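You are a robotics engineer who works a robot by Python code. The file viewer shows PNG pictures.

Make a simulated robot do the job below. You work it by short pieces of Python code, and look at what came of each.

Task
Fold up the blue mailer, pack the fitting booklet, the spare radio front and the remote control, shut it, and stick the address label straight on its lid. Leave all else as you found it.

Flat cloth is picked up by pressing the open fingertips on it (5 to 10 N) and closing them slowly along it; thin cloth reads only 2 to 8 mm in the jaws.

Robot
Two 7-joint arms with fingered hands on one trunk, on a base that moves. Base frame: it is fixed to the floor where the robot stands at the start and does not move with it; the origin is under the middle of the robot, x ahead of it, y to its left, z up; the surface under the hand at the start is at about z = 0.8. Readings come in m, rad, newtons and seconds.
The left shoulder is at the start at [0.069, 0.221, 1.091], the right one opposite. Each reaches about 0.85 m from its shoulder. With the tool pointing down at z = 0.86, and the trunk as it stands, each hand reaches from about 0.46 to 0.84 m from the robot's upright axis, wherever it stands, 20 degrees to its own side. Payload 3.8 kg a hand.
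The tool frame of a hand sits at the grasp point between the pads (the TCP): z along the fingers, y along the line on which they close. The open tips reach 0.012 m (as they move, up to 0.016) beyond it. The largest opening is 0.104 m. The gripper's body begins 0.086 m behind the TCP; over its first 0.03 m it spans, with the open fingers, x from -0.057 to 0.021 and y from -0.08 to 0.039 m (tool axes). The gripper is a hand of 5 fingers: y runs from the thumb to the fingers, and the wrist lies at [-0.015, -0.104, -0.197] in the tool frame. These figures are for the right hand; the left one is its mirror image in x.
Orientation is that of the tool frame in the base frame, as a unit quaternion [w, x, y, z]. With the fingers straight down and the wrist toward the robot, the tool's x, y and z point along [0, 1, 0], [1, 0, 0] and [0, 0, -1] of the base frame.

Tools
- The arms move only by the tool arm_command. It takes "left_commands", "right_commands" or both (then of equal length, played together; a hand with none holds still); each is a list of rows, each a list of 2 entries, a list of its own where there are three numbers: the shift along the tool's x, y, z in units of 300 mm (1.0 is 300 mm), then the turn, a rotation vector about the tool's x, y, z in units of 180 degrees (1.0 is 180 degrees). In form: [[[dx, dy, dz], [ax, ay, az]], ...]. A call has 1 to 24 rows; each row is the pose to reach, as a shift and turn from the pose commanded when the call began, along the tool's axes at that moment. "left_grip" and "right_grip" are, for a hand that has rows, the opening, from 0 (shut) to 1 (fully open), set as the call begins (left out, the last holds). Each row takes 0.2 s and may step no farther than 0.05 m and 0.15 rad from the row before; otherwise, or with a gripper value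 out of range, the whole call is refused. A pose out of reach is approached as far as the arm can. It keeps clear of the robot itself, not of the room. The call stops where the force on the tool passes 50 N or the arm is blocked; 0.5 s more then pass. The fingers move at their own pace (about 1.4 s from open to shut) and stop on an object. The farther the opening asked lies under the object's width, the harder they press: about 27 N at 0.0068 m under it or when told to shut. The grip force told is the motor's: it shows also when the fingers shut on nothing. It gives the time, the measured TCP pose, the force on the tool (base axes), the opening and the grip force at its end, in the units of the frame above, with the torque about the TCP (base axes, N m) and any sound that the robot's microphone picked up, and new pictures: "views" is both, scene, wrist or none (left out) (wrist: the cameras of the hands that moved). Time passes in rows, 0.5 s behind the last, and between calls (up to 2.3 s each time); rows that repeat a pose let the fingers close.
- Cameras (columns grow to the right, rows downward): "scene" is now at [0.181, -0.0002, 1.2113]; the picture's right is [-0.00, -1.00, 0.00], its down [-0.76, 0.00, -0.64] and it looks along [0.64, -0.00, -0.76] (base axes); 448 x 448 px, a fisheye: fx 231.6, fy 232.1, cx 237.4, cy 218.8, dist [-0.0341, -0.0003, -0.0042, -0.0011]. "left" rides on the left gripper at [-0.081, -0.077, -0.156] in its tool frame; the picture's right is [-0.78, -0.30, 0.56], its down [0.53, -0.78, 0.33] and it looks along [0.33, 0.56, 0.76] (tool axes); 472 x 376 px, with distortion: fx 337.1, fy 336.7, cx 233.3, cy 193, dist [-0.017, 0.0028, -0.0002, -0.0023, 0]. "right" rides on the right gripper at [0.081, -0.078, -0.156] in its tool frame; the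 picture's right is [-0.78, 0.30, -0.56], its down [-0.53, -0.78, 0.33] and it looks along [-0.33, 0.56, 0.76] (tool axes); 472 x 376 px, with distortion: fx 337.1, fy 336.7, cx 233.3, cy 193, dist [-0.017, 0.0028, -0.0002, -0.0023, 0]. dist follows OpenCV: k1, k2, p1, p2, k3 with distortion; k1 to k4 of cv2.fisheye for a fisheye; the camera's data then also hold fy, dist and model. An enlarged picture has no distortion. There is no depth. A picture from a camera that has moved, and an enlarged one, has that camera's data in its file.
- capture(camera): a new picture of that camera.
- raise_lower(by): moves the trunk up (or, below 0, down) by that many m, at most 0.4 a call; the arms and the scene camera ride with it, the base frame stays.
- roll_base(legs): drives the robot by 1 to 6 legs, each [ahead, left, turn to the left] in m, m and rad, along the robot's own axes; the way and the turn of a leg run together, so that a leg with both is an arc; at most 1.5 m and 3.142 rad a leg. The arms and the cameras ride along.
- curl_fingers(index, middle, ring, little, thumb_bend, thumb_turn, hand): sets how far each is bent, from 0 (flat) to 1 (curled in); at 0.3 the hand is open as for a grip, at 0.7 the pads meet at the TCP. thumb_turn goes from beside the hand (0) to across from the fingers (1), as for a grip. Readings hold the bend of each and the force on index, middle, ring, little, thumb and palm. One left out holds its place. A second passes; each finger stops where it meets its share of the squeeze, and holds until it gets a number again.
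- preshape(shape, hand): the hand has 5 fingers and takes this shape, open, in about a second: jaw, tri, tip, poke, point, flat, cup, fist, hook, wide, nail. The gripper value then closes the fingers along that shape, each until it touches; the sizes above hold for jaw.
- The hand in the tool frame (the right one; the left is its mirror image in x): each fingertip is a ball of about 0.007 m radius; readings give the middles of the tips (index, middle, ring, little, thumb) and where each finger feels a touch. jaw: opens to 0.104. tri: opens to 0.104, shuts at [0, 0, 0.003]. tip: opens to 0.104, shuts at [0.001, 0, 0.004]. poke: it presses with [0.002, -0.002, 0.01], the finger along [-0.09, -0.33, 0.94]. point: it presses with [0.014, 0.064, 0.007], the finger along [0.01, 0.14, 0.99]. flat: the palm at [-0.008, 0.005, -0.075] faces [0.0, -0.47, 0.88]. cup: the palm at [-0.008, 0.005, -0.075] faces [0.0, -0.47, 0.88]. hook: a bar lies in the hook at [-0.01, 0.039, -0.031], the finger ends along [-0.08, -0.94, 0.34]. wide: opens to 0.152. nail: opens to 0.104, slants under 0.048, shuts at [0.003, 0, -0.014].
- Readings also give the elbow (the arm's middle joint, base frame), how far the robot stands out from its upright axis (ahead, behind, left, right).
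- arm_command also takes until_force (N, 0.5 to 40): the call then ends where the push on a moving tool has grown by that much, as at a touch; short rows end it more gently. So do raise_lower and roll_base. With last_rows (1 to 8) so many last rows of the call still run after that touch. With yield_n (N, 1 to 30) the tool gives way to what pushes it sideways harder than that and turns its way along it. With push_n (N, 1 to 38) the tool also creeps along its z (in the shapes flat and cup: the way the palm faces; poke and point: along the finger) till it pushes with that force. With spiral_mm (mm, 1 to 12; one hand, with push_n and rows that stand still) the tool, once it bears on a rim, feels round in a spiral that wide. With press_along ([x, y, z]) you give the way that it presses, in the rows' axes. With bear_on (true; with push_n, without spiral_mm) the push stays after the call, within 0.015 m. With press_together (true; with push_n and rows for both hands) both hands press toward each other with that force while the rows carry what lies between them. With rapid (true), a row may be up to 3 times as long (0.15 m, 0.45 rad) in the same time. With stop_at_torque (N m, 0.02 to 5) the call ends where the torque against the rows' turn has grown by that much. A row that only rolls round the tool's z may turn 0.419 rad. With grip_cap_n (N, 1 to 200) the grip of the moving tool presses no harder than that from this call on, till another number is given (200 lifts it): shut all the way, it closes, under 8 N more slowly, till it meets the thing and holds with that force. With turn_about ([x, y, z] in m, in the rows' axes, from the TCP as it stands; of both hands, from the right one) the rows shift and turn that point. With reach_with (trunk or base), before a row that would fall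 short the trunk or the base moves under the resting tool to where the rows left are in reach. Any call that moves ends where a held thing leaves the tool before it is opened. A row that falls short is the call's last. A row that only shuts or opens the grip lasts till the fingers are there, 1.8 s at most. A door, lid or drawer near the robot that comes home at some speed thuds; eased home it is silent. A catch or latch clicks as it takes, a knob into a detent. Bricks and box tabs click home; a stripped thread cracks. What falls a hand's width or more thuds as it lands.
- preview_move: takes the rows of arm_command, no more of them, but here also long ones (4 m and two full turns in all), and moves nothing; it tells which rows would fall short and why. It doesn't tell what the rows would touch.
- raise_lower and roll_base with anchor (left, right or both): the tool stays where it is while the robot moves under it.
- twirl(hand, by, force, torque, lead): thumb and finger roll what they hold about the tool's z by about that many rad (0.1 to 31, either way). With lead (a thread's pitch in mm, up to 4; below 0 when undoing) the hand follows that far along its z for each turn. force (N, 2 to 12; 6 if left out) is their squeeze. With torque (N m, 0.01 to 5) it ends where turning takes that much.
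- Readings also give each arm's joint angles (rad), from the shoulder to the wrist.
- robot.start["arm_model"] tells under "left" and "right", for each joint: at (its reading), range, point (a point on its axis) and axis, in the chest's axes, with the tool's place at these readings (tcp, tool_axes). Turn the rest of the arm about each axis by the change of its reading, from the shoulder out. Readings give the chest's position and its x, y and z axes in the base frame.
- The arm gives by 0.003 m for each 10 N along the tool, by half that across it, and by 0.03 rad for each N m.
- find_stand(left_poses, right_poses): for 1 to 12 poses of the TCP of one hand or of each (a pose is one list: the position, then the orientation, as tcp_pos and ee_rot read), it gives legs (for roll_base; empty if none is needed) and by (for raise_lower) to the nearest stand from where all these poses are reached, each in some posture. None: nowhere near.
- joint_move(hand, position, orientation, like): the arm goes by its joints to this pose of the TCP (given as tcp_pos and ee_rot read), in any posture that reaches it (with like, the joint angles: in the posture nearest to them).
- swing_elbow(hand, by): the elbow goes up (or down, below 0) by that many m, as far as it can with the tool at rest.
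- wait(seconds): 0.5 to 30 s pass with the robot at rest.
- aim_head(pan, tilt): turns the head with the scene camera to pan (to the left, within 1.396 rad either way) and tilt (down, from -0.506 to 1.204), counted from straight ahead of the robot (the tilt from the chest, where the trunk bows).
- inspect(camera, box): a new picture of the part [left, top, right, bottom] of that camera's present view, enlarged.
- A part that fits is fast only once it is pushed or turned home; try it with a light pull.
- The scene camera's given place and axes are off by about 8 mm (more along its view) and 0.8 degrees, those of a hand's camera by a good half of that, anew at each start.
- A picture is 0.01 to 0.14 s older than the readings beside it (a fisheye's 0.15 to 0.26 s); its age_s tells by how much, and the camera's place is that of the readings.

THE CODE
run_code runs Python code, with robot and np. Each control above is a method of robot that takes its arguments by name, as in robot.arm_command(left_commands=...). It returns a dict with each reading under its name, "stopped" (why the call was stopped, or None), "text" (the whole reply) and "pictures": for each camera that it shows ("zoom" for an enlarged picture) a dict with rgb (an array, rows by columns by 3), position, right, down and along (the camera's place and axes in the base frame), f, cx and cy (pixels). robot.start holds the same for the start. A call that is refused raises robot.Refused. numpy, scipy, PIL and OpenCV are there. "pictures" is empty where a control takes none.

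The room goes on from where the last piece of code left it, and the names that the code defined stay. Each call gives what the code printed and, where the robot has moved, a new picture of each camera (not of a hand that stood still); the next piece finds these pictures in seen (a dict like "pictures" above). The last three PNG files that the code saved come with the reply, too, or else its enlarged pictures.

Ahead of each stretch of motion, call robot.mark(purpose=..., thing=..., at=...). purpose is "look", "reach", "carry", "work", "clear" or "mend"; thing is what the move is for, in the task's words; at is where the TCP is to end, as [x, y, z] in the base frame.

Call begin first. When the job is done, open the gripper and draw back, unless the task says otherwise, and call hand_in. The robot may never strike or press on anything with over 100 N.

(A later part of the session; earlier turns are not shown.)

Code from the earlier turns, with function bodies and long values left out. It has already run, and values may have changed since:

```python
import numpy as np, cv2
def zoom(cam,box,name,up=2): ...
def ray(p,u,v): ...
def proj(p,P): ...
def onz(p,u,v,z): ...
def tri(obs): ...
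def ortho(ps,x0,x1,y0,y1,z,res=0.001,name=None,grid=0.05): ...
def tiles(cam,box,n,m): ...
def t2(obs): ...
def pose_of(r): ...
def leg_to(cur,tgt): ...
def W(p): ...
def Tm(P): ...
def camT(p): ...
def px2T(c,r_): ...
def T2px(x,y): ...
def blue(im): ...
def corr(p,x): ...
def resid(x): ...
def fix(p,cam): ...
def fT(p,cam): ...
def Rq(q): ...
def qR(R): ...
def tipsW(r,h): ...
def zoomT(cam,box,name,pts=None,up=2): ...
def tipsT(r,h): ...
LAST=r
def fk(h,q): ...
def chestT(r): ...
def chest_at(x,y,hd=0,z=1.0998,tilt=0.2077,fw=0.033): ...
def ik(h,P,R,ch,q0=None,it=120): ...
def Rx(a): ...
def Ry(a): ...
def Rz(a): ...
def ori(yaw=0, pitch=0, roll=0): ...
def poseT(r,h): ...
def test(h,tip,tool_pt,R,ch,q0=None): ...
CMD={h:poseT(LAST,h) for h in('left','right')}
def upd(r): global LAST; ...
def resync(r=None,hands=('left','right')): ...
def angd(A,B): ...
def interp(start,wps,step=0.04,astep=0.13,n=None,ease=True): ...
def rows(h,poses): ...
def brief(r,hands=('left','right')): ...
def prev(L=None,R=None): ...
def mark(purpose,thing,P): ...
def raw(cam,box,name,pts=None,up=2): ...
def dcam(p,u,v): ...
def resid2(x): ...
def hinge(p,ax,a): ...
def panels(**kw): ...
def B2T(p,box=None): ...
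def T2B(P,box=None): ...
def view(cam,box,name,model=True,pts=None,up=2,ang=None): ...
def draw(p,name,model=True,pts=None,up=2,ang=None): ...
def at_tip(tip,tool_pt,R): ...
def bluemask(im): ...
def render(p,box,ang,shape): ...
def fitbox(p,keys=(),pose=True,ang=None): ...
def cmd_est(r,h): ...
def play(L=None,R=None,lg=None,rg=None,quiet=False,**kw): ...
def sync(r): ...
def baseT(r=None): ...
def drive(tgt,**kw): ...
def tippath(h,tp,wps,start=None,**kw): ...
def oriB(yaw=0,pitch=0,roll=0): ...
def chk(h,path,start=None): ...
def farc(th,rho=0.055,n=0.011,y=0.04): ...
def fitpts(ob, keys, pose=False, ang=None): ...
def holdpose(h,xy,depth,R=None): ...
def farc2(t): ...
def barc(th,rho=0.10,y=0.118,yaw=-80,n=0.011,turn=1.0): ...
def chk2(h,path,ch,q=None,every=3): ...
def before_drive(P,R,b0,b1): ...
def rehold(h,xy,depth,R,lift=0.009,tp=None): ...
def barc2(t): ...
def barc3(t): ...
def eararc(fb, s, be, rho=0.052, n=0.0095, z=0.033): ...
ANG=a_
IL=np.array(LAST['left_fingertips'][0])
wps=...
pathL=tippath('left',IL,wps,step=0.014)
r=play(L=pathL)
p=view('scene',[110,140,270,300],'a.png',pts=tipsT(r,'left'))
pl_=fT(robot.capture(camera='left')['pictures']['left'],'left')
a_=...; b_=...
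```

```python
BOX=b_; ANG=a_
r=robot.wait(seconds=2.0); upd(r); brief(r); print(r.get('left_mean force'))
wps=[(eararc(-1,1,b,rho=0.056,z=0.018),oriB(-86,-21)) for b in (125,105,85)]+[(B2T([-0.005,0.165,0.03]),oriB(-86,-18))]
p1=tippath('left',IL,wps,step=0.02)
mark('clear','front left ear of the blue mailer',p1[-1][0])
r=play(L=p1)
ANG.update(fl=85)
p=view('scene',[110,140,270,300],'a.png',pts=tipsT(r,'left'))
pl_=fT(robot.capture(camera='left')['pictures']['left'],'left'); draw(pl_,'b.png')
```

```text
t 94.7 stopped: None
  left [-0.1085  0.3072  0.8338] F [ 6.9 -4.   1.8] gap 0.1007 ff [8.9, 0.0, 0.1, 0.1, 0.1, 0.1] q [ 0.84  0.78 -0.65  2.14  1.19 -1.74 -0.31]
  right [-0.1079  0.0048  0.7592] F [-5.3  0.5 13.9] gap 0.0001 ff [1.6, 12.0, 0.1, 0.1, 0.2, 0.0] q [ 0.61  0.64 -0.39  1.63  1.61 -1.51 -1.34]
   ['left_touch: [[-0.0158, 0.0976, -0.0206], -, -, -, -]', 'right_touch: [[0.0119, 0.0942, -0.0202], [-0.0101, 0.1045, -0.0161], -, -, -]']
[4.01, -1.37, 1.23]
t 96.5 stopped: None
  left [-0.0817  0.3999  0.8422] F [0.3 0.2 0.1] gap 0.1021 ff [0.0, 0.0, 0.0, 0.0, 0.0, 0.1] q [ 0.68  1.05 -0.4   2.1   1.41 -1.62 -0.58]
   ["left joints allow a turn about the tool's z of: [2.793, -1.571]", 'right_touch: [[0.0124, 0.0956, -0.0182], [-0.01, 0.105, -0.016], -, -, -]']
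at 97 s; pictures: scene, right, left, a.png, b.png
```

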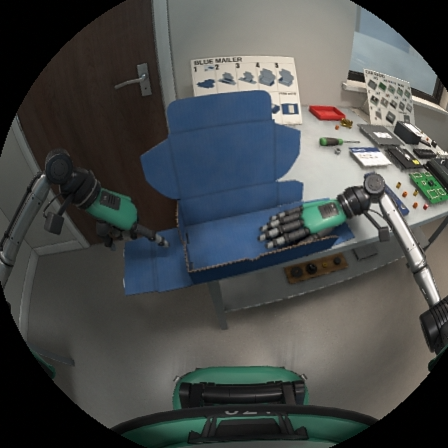

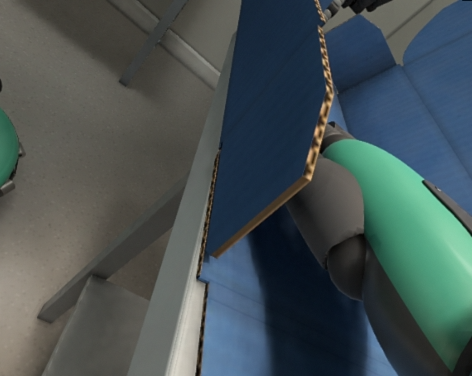

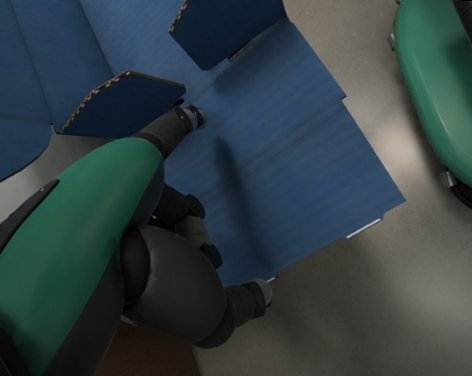

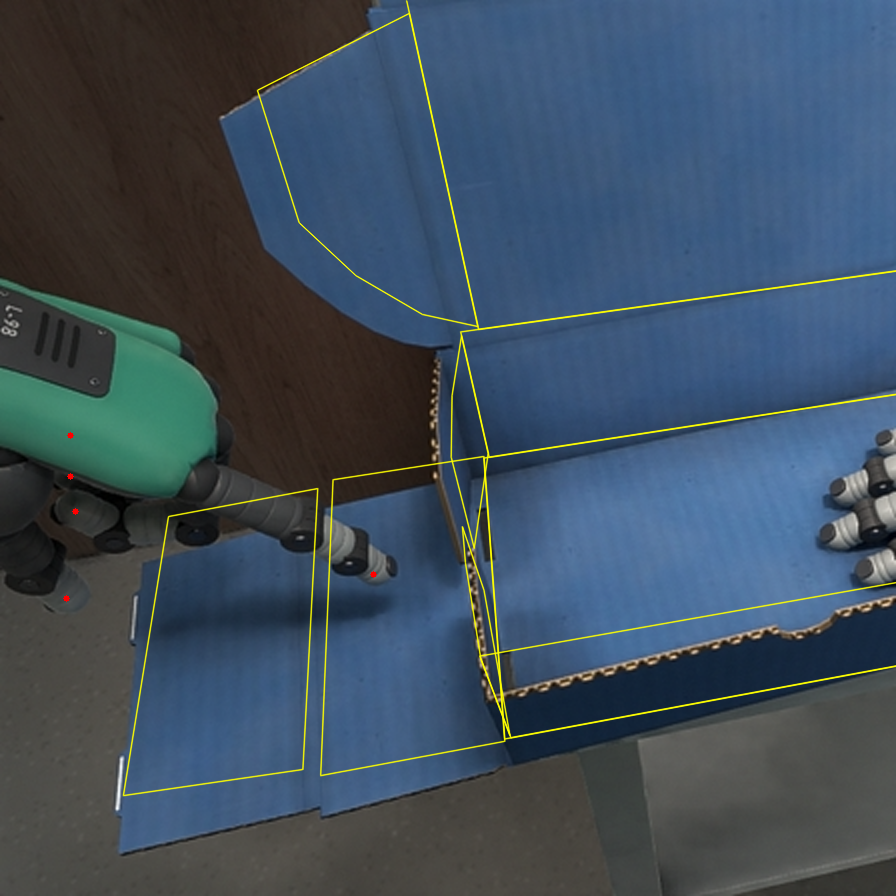

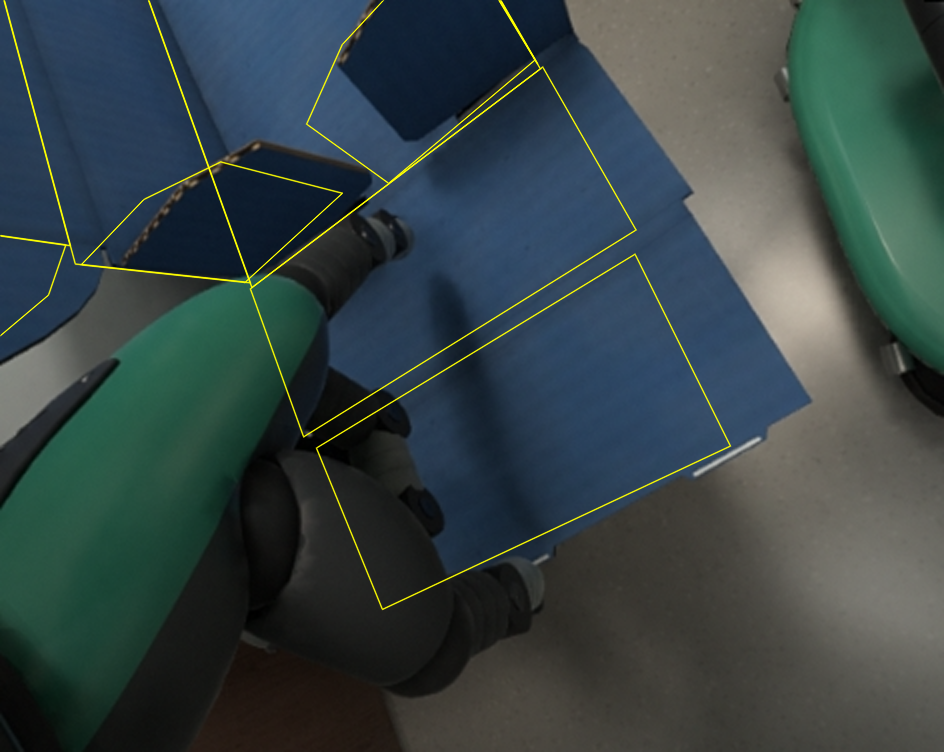

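```python
pr_=fT(robot.capture(camera='right')['pictures']['right'],'right')
b_,a_=fitpts([(pl_,342,62,'fl',2),(pl_,414,146,'fl',1),(pl_,258,145,'bl',2),(p,470,551,'fl',2),(p,488,697,'f',2),(p,436,478,'bl',2),(p,220,118,'wl',4),(p,119,853,'il',1),(p,142,563,'il',2),(pl_,811,402,'il',1),(pl_,692,192,'sl',1),(p,321,816,'sl',1),(pr_,394,558,'sr',1),(pr_,620,356,'fr',2)],['b','fl','f','bl'],pose=True); print(b_,a_)
BOX=b_;ANG=a_
draw(p,'a.png'); draw(pl_,'b.png'); draw(pr_,'c.png')
print(T2B(tipsT(r,'left'),b_),T2B(tipsT(r,'right'),b_))
```

```text
res [3.5 2.3 1.8 1.8 2.4 2.1 0.7 1.7 0.2 0.8 1.4 2.6 1.  1.3]
[-0.0925  0.1453  2.817 ] {'f': 84.2, 'b': 75.2, 'lid': 1.5, 'wl': 0, 'bl': 83.7, 'fl': 90.7}
[[0.012  0.1582 0.0297]
 [0.0339 0.2552 0.0805]
 [0.048  0.2561 0.0852]
 [0.0628 0.2548 0.0921]
 [0.0241 0.2742 0.0422]] [[-0.0291 -0.051   0.0035]
 [-0.0058 -0.0425  0.0031]
 [ 0.0149 -0.0535  0.0064]
 [ 0.033  -0.0822  0.0104]
 [-0.0636 -0.0916  0.0145]]
at 97 s; pictures: a.png, b.png, c.png
```

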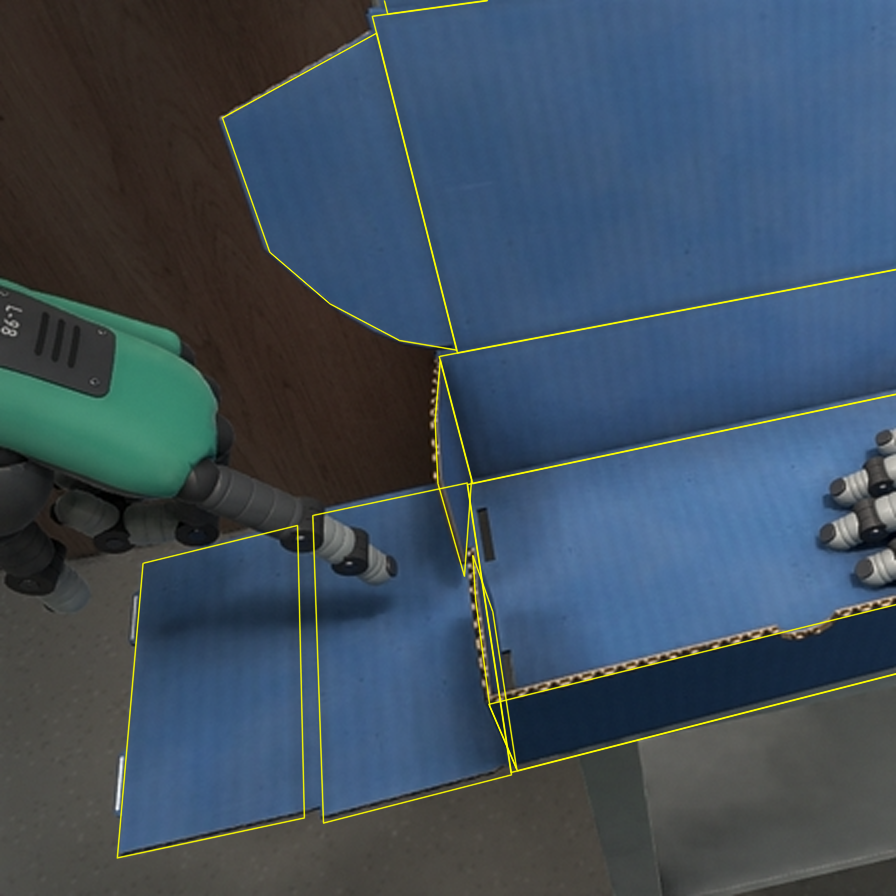

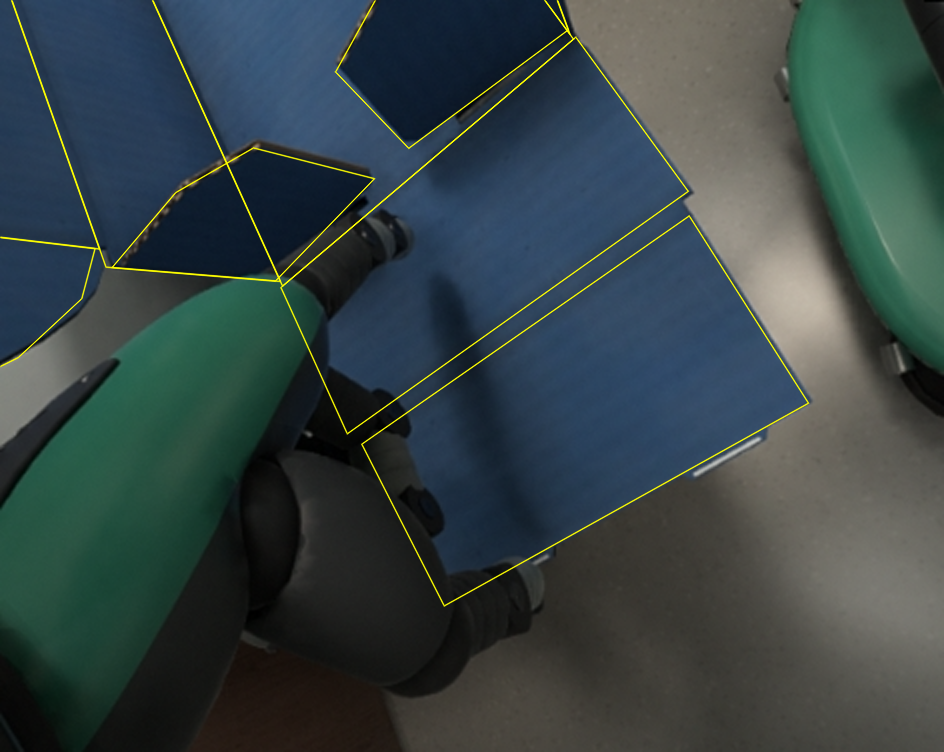

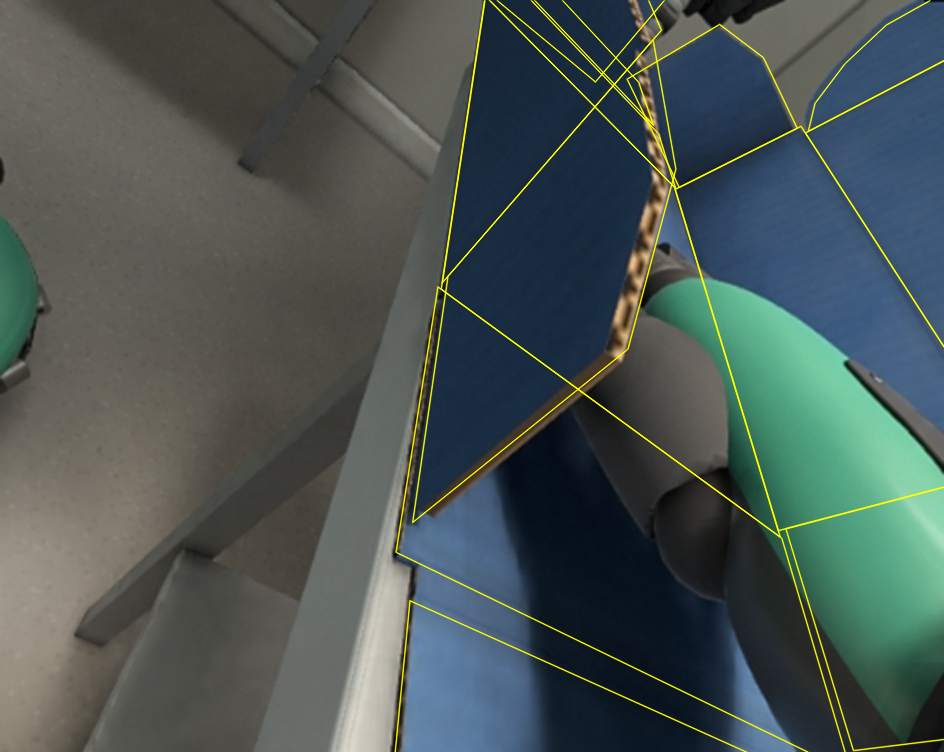

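```python
def eararc2(fb,s,be,wall,rho=0.056,n=0.0095,zz=0.018):
    b=np.radians(be); d=np.array([-np.sin(b),np.cos(b)]); nn=np.array([np.cos(b),np.sin(b)])
    q=rho*d+n*nn; l=np.radians(90-wall)
    x=q[0]*np.cos(l)+zz*np.sin(l); z=-q[0]*np.sin(l)+zz*np.cos(l)
    return B2T([fb*(0.0745+x),s*(0.1155+q[1]),z])
wps=[(eararc2(1,1,b,74,zz=0.014),oriB(np.interp(b,[80,140],[-80,-66]),-20)) for b in (75,90,105,120,132)]
p1=tippath('left',IL,wps,step=0.014)
p2=tippath('left',IL,[(eararc2(1,1,b,73,zz=0.014),oriB(-66,-20)) for b in (140,150)],start=p1[-1],step=0.004,ease=False)
mark('work','back left ear of the blue mailer',p2[-1][0])
r=play(L=p1)
r=play(L=p2+[p2[-1]]*4,until_force=3); print(T2B(tipsT(r,'left')))
ANG.update(bl=145,b=73)
p=view('scene',[110,140,270,300],'a.png',pts=tipsT(r,'left'))
pl_=fT(robot.capture(camera='left')['pictures']['left'],'left'); draw(pl_,'b.png')
```

```text
t 98.4 stopped: None
  left [-0.0947  0.3206  0.8438] F [0.2 1.  0. ] gap 0.101 ff [0.8, 0.0, 0.0, 0.1, 0.1, 0.0] q [ 0.83  0.82 -0.59  2.15  1.14 -1.72 -0.01]
   ["left joints allow a turn about the tool's z of: [3.142, -2.967]", 'left_touch: [[-0.0074, 0.1007, -0.019], -, -, -, -]', 'right_touch: [[0.0117, 0.0955, -0.0205], [-0.0103, 0.1062, -0.0164], -, -, -]']
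  off target left [ 0.0001 -0.002   0.0024] 0.01
t 100.2 stopped: stopped in row 7 (left hand): the force on the tool changed by as much as was asked; the commanded pose now lies on the row's line, as far along as the tool got
  left [-0.0847  0.3065  0.8416] F [-0.8  0.1  0.9] gap 0.102 ff [0.4, 0.1, 0.0, 0.0, 0.0, 0.0] q [ 0.86  0.77 -0.62  2.11  1.1  -1.73  0.02]
   ["left joints allow a turn about the tool's z of: [3.142, -2.967]", "stopped in row 7 (left hand): the force on the tool changed by as much as was asked; the commanded pose now lies on the row's line, as far along as the tool got", 'left_touch: [[-0.0007, 0.1015, -0.0205], -, -, -, -]', 'right_touch: [-, [-0.0152, 0.0991, -0.0108], -, -, [0.0494, 0.0641, -0.048]]']
[[0.0487 0.0705 0.027 ]
 [0.0257 0.1647 0.0799]
 [0.0383 0.171  0.0846]
 [0.0525 0.1755 0.0914]
 [0.0083 0.1794 0.0424]]
at 101 s; pictures: scene, right, left, a.png, b.png
```

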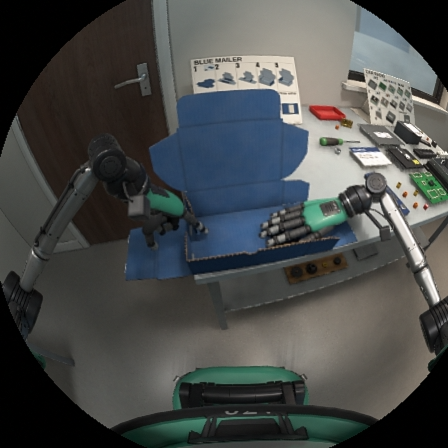

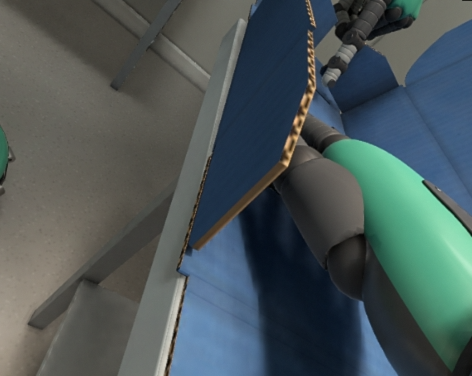

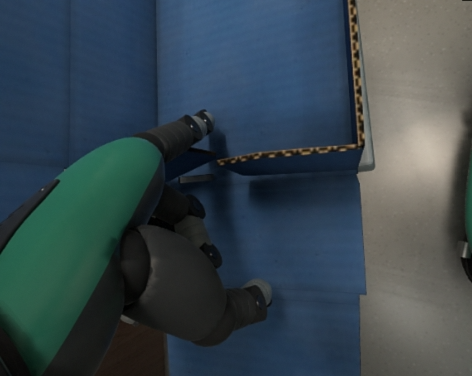

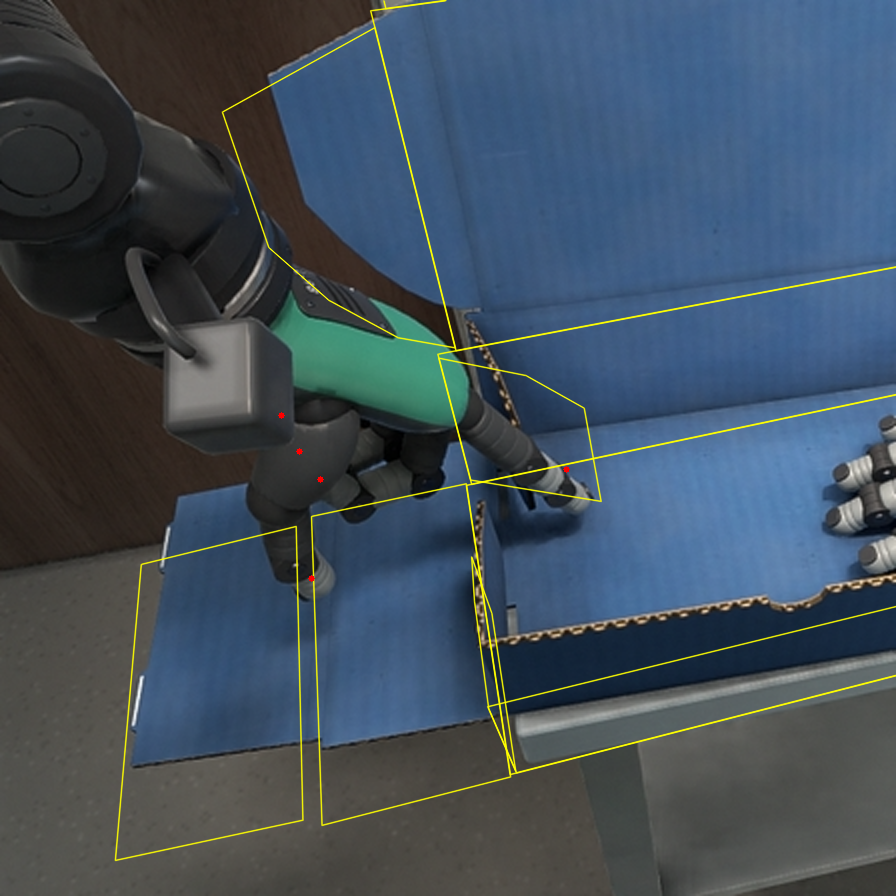

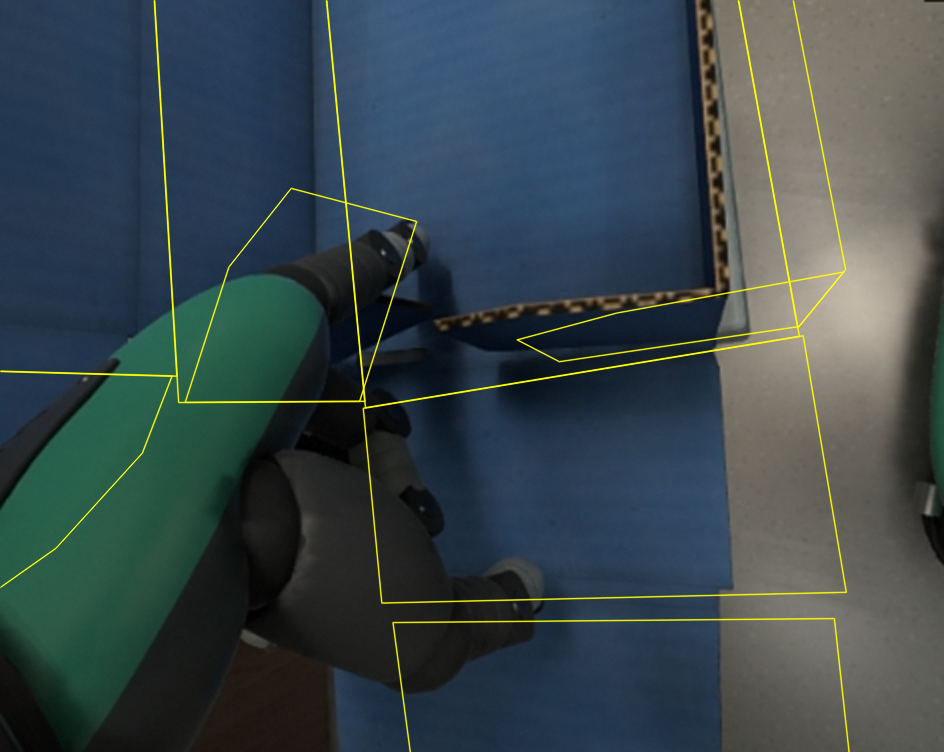

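```python
brief(LAST); print(LAST['right_fingertips'],LAST['right_bend'],LAST['chest position'],LAST['right_torque'])
pr_=fT(robot.capture(camera='right')['pictures']['right'],'right')
ANG.update(bl=100,b=75,f=86)
b_,a_=fitpts([(pl_,436,325,'fl',2),(pl_,722,292,'f',2),(p,481,503,'fl',2),(p,484,643,'f',2),(p,268,76,'wl',4),(p,132,765,'il',1),(p,176,496,'il',2),(pl_,733,589,'sl',1),(p,321,747,'sl',1),(pr_,354,541,'sr',1),(pr_,574,334,'fr',2)],['b','fl','f'],pose=True); print(b_,a_)
BOX=b_;ANG=a_
draw(p,'a.png',pts=tipsT(LAST,'left')); draw(pl_,'b.png',pts=tipsT(LAST,'left')); draw(pr_,'c.png',pts=tipsT(LAST,'left'))
print(T2B(tipsT(r,'left'),b_),T2B(tipsT(r,'right'),b_))
```

```text
t 100.2 stopped: stopped in row 7 (left hand): the force on the tool changed by as much as was asked; the commanded pose now lies on the row's line, as far along as the tool got
  left [-0.0847  0.3065  0.8416] F [-0.8  0.1  0.9] gap 0.102 ff [0.4, 0.1, 0.0, 0.0, 0.0, 0.0] q [ 0.86  0.77 -0.62  2.11  1.1  -1.73  0.02]
  right [-0.1065  0.0071  0.7651] F [-0.6 -0.8  6.8] gap 0.0962 ff [0.0, 7.4, 0.0, 0.0, 0.8, 0.1] q [ 0.61  0.64 -0.38  1.62  1.63 -1.51 -1.35]
   ["left joints allow a turn about the tool's z of: [3.142, -2.967]", "stopped in row 7 (left hand): the force on the tool changed by as much as was asked; the commanded pose now lies on the row's line, as far along as the tool got", 'left_touch: [[-0.0007, 0.1015, -0.0205], -, -, -, -]', 'right_touch: [-, [-0.0152, 0.0991, -0.0108], -, -, [0.0494, 0.0641, -0.048]]']
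[[0.0132, 0.0948, -0.0232], [-0.0162, 0.101, -0.0141], [-0.0328, 0.0979, -0.0239], [-0.0547, 0.0725, -0.0335], [0.0393, 0.0567, -0.0467]] [0.01, 0.04, 0.0, 0.02, 0.32, 0.0] [0.1624, 0.9123, 1.0998] [0.61, -0.36, 0.05]
res [1.8 1.4 0.9 1.6 0.4 1.  0.6 1.4 1.9 0.9 1.8]
[-0.0772  0.1384 -1.8272] {'f': 83.1, 'b': 77.2, 'lid': 1.5, 'wl': 0, 'bl': 100, 'fl': 91.0}
[[ 0.0274  0.0806  0.027 ]
 [-0.0032  0.1726  0.0799]
 [ 0.0088  0.1799  0.0846]
 [ 0.0226  0.1856  0.0914]
 [-0.0217  0.1859  0.0424]] [[-0.0395 -0.0476  0.0102]
 [-0.0096 -0.0397  0.0051]
 [ 0.0064 -0.0458  0.0146]
 [ 0.0275 -0.0733  0.0179]
 [-0.0672 -0.0902  0.0203]]
at 101 s; pictures: a.png, b.png, c.png
```

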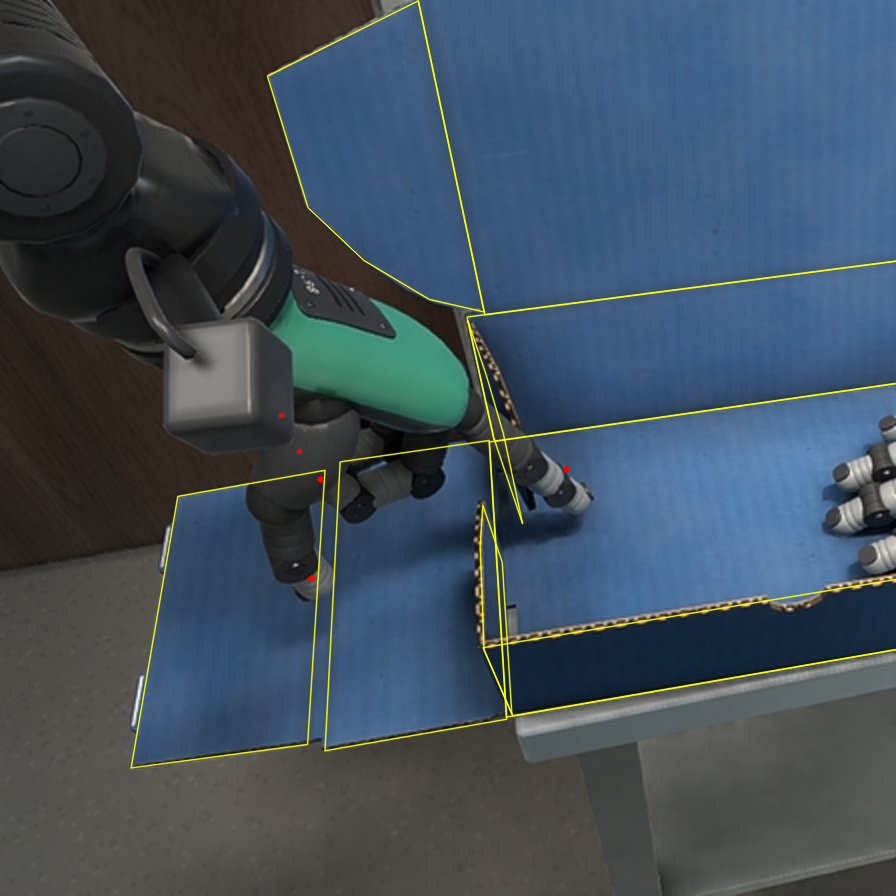

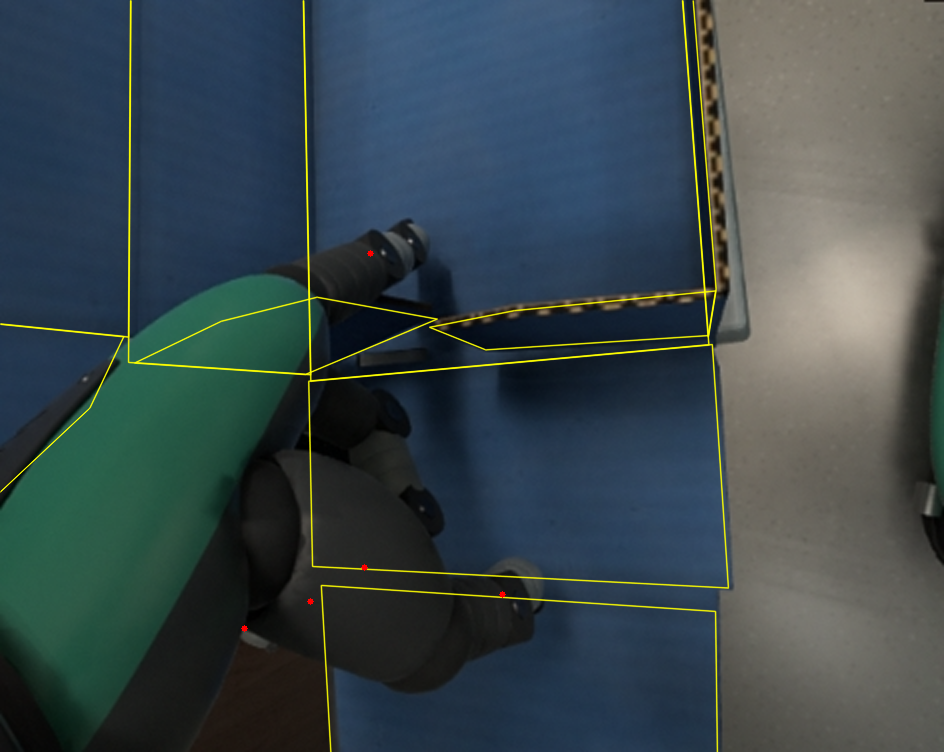

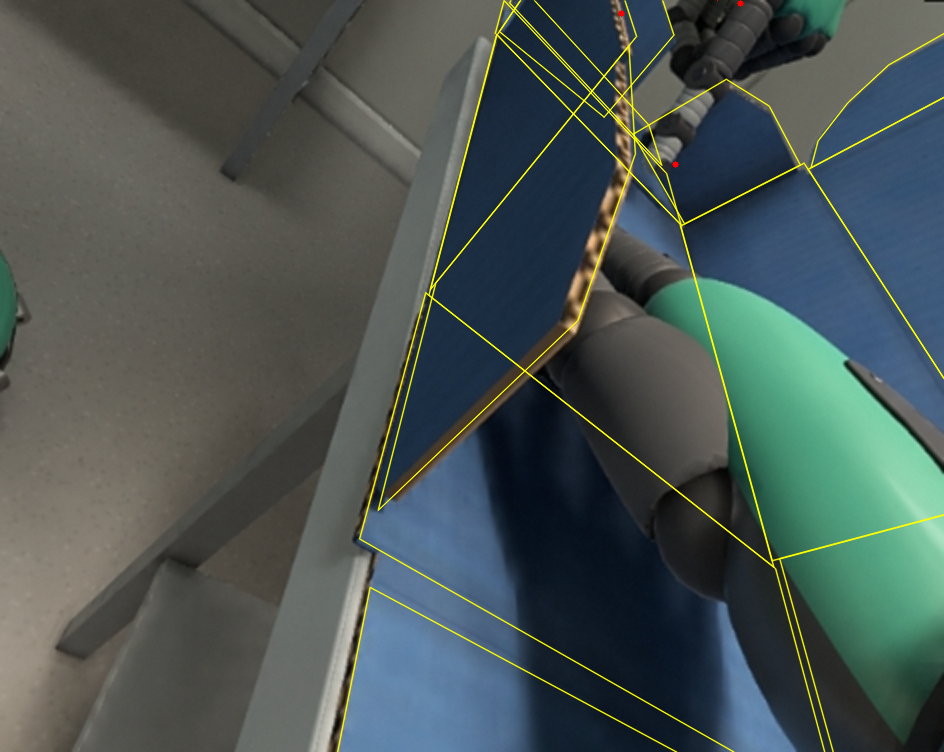

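```python
r=robot.capture(camera='scene'); print([k for k in r.keys()])
CMD['right']=cmd_est(LAST,'right')
pl,Rl=CMD['left']; fd=Rl@np.array([0,0.88,0.47]); t0=pl+Rl@IL
pathL=tippath('left',IL,[(t0-fd*0.075,Rl),(B2T([0.035,0.16,0.10]),oriB(-88,10))],step=0.02)
Rh=oriB(90,12,-2.5)
pathR=[CMD['right']]*3+rehold('right',(0.002,-0.02),0.013,Rh,lift=0.012)
mark('mend','blue mailer',pathL[-1][0])
r=play(L=pathL,R=pathR); print(T2B(tipsT(r,'left')),T2B(tipsT(r,'right')))
ANG.update(bl=90)
p=view('scene',[110,140,270,300],'a.png',pts=tipsT(r,'left'))
pl_=fT(robot.capture(camera='left')['pictures']['left'],'left'); draw(pl_,'b.png')
pr_=fT(robot.capture(camera='right')['pictures']['right'],'right'); draw(pr_,'c.png')
```

```text
['stopped', 'text', 'taken', 'pictures']
  off target right [0.0012 0.0024 0.0018] 0.009
t 104.8 stopped: None
  left [-0.0283  0.3862  0.8646] F [-1.2 -0.2  0.3] gap 0.1017 ff [0.0, 0.0, 0.0, 0.0, 0.0, 0.0] q [ 0.56  0.96 -0.16  1.83  1.74 -1.46 -0.95]
  right [-0.0872  0.0204  0.7593] F [-0.5 -3.4 15.7] gap 0.0001 ff [7.0, 7.3, 1.6, 0.0, 0.0, 0.1] q [ 0.69  0.58 -0.44  1.55  1.58 -1.52 -1.34]
   ["left joints allow a turn about the tool's z of: [2.443, -3.491]", "right joints allow a turn about the tool's z of: [2.967, -2.094]", 'right_touch: [[0.0122, 0.0968, -0.0222], [-0.0098, 0.1077, -0.018], [-0.0331, 0.0967, -0.0195], -, -]']
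[[0.0323 0.1606 0.0964]
 [0.0508 0.2698 0.0977]
 [0.0648 0.2733 0.1015]
 [0.0795 0.2759 0.1082]
 [0.041  0.2688 0.0549]] [[-0.0203 -0.03    0.0052]
 [ 0.0016 -0.0174  0.0054]
 [ 0.0242 -0.0293  0.0064]
 [ 0.0457 -0.0566  0.0097]
 [-0.0498 -0.0747  0.0145]]
at 105 s; pictures: scene, right, left, a.png, b.png, c.png
```

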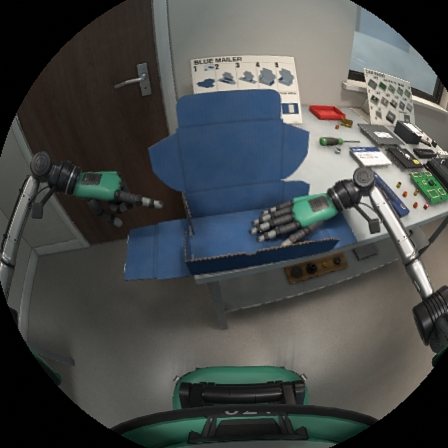

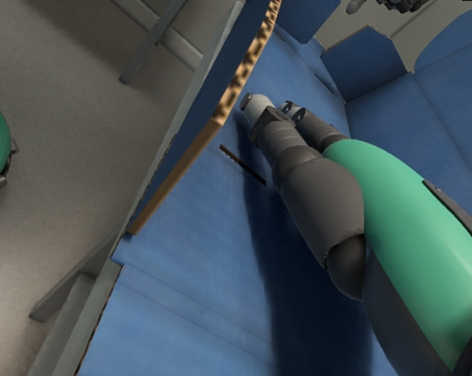

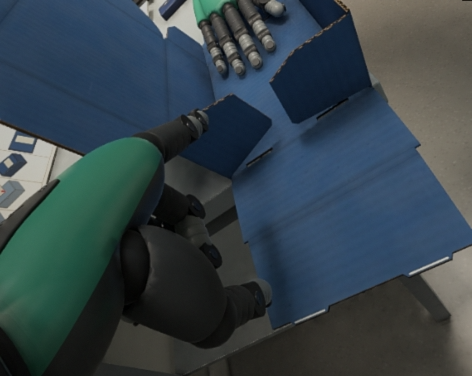

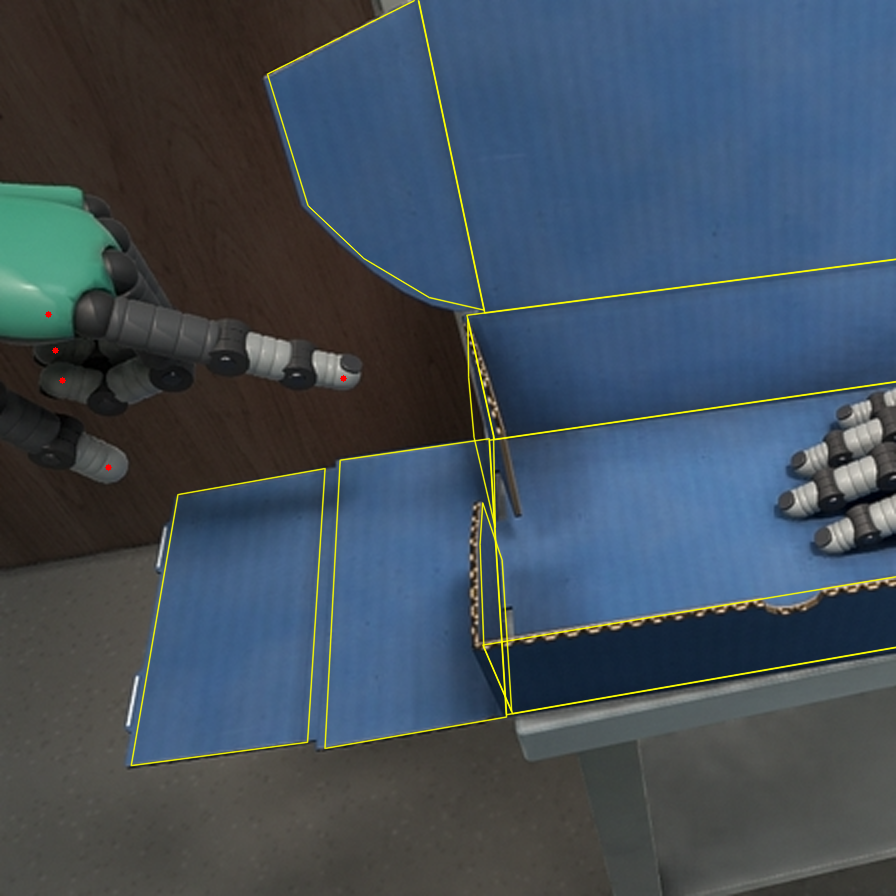

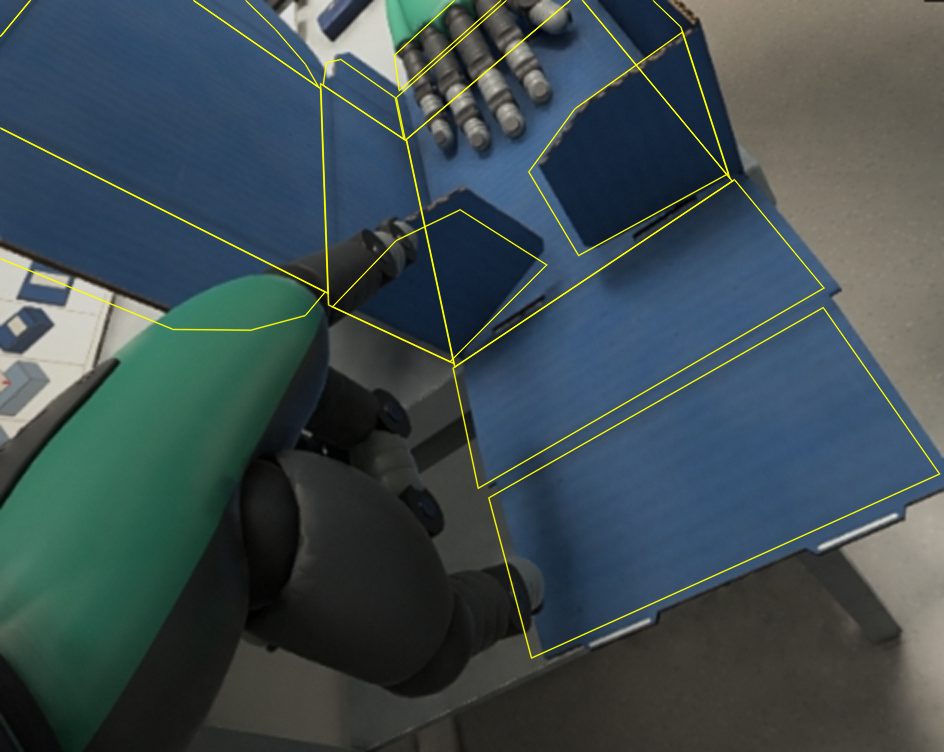

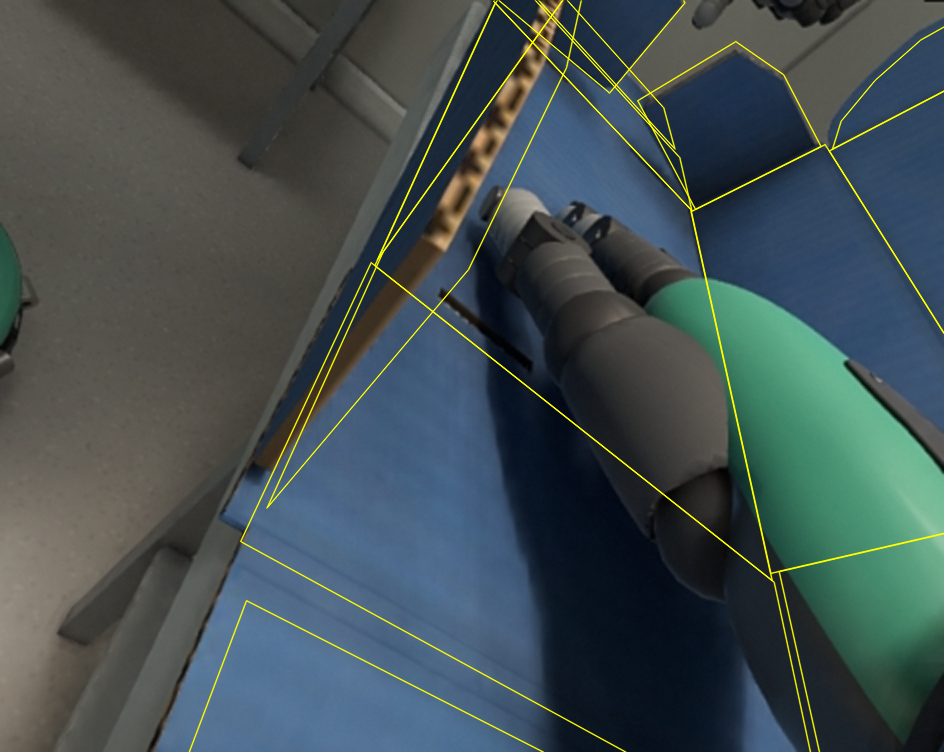

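```python
ANG.update(bl=97)
Ro=oriB(-90,13)
wps=[(B2T([0.038,0.097,0.092]),Ro),(B2T([0.036,0.096,0.078]),Ro)]
p1=tippath('left',IL,wps,step=0.02)
p1+=tippath('left',IL,[(B2T([0.033,0.096,0.065]),Ro)],start=p1[-1],n=3,ease=False); p1+=[p1[-1]]*2
mark('work','back wall of the blue mailer',p1[-1][0])
r=play(L=p1); print(T2B(tipsT(r,'left')))
ANG.update(b=90)
p=view('scene',[110,120,290,300],'a.png',pts=tipsT(r,'left'))
pr_=fT(robot.capture(camera='right')['pictures']['right'],'right'); draw(pr_,'c.png')
```

```text
t 108.0 stopped: None
  left [-0.029   0.3191  0.8265] F [-0.4 -0.9  1.2] gap 0.1022 ff [1.7, 0.0, 0.0, 0.0, 0.0, 0.0] q [ 0.6   0.82 -0.3   1.81  1.64 -1.37 -0.95]
   ["left joints allow a turn about the tool's z of: [2.443, -2.269]", 'left_touch: [[-0.0103, 0.0821, -0.0258], -, -, -, -]', 'right_touch: [[0.0122, 0.0949, -0.0195], [-0.0109, 0.1055, -0.0157], -, -, -]']
[[0.031  0.0954 0.0653]
 [0.053  0.2046 0.0582]
 [0.0671 0.2078 0.0618]
 [0.0819 0.2102 0.0683]
 [0.0431 0.2013 0.0156]]
at 108 s; pictures: scene, right, left, a.png, c.png
```

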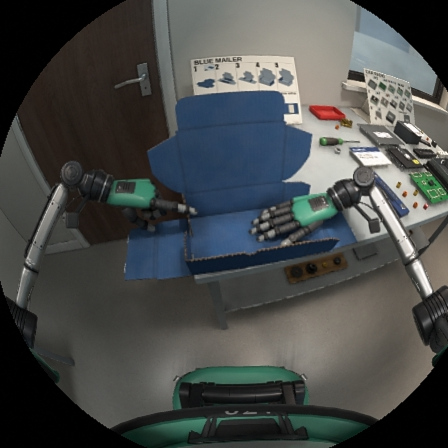

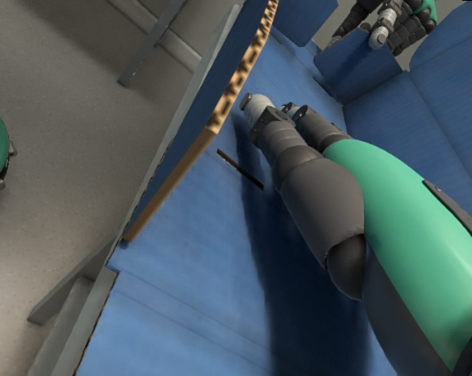

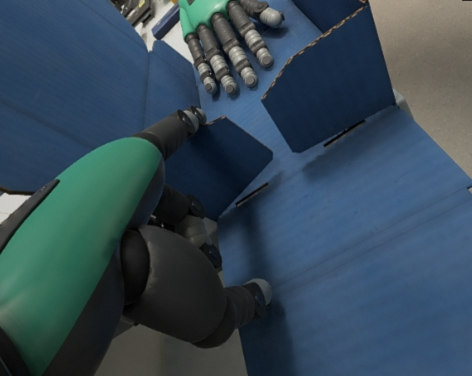

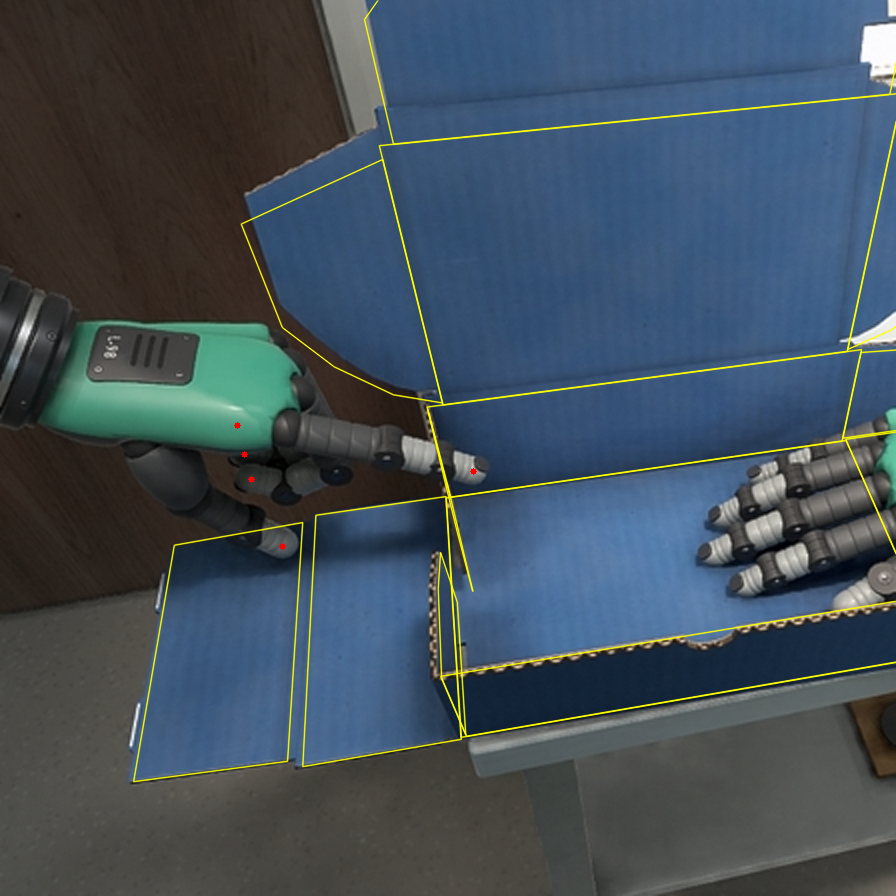

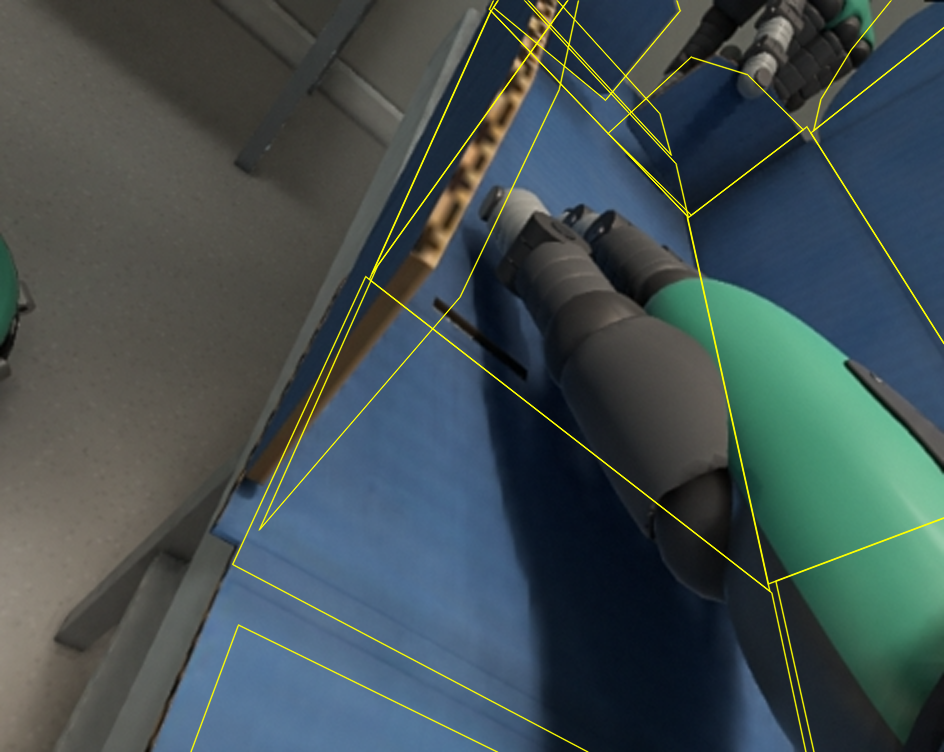

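```python
b_,a_=fitpts([(p,245,194,'wl',4),(p,377,107,'lid',2),(p,870,64,'lid',3)],['b','lid']); print(a_)
Ro=oriB(-90,9)
p1=tippath('left',IL,[(B2T([0.031,0.097,0.0555]),Ro)],n=3,ease=False); p1+=[p1[-1]]*2
mark('work','back wall of the blue mailer',p1[-1][0])
r=play(L=p1); print(T2B(tipsT(r,'left')))
p=view('scene',[110,120,290,300],'a.png',pts=tipsT(r,'left'))
pr_=fT(robot.capture(camera='right')['pictures']['right'],'right'); draw(pr_,'c.png')
```

```text
res [1.8 1.8 1.1]
{'f': 83.1, 'b': 91.0, 'lid': -14.1, 'wl': 0, 'bl': 97, 'fl': 91.0}
t 109.6 stopped: None
  left [-0.0303  0.322   0.8217] F [-0.6 -0.5 -0.3] gap 0.1058 ff [0.4, 0.0, 0.0, 0.0, 0.0, 0.0] q [ 0.63  0.83 -0.34  1.82  1.59 -1.39 -0.92]
   ["left joints allow a turn about the tool's z of: [2.443, -2.269]", 'left_touch: [[-0.0055, 0.0687, -0.0381], -, -, -, -]', 'right_touch: [[0.0123, 0.0951, -0.02], [-0.0105, 0.1048, -0.0157], -, -, -]']
[[0.0385 0.0933 0.0596]
 [0.0518 0.205  0.0548]
 [0.066  0.208  0.0585]
 [0.0808 0.21   0.0651]
 [0.0417 0.2045 0.0121]]
at 110 s; pictures: scene, right, left, a.png, c.png
```

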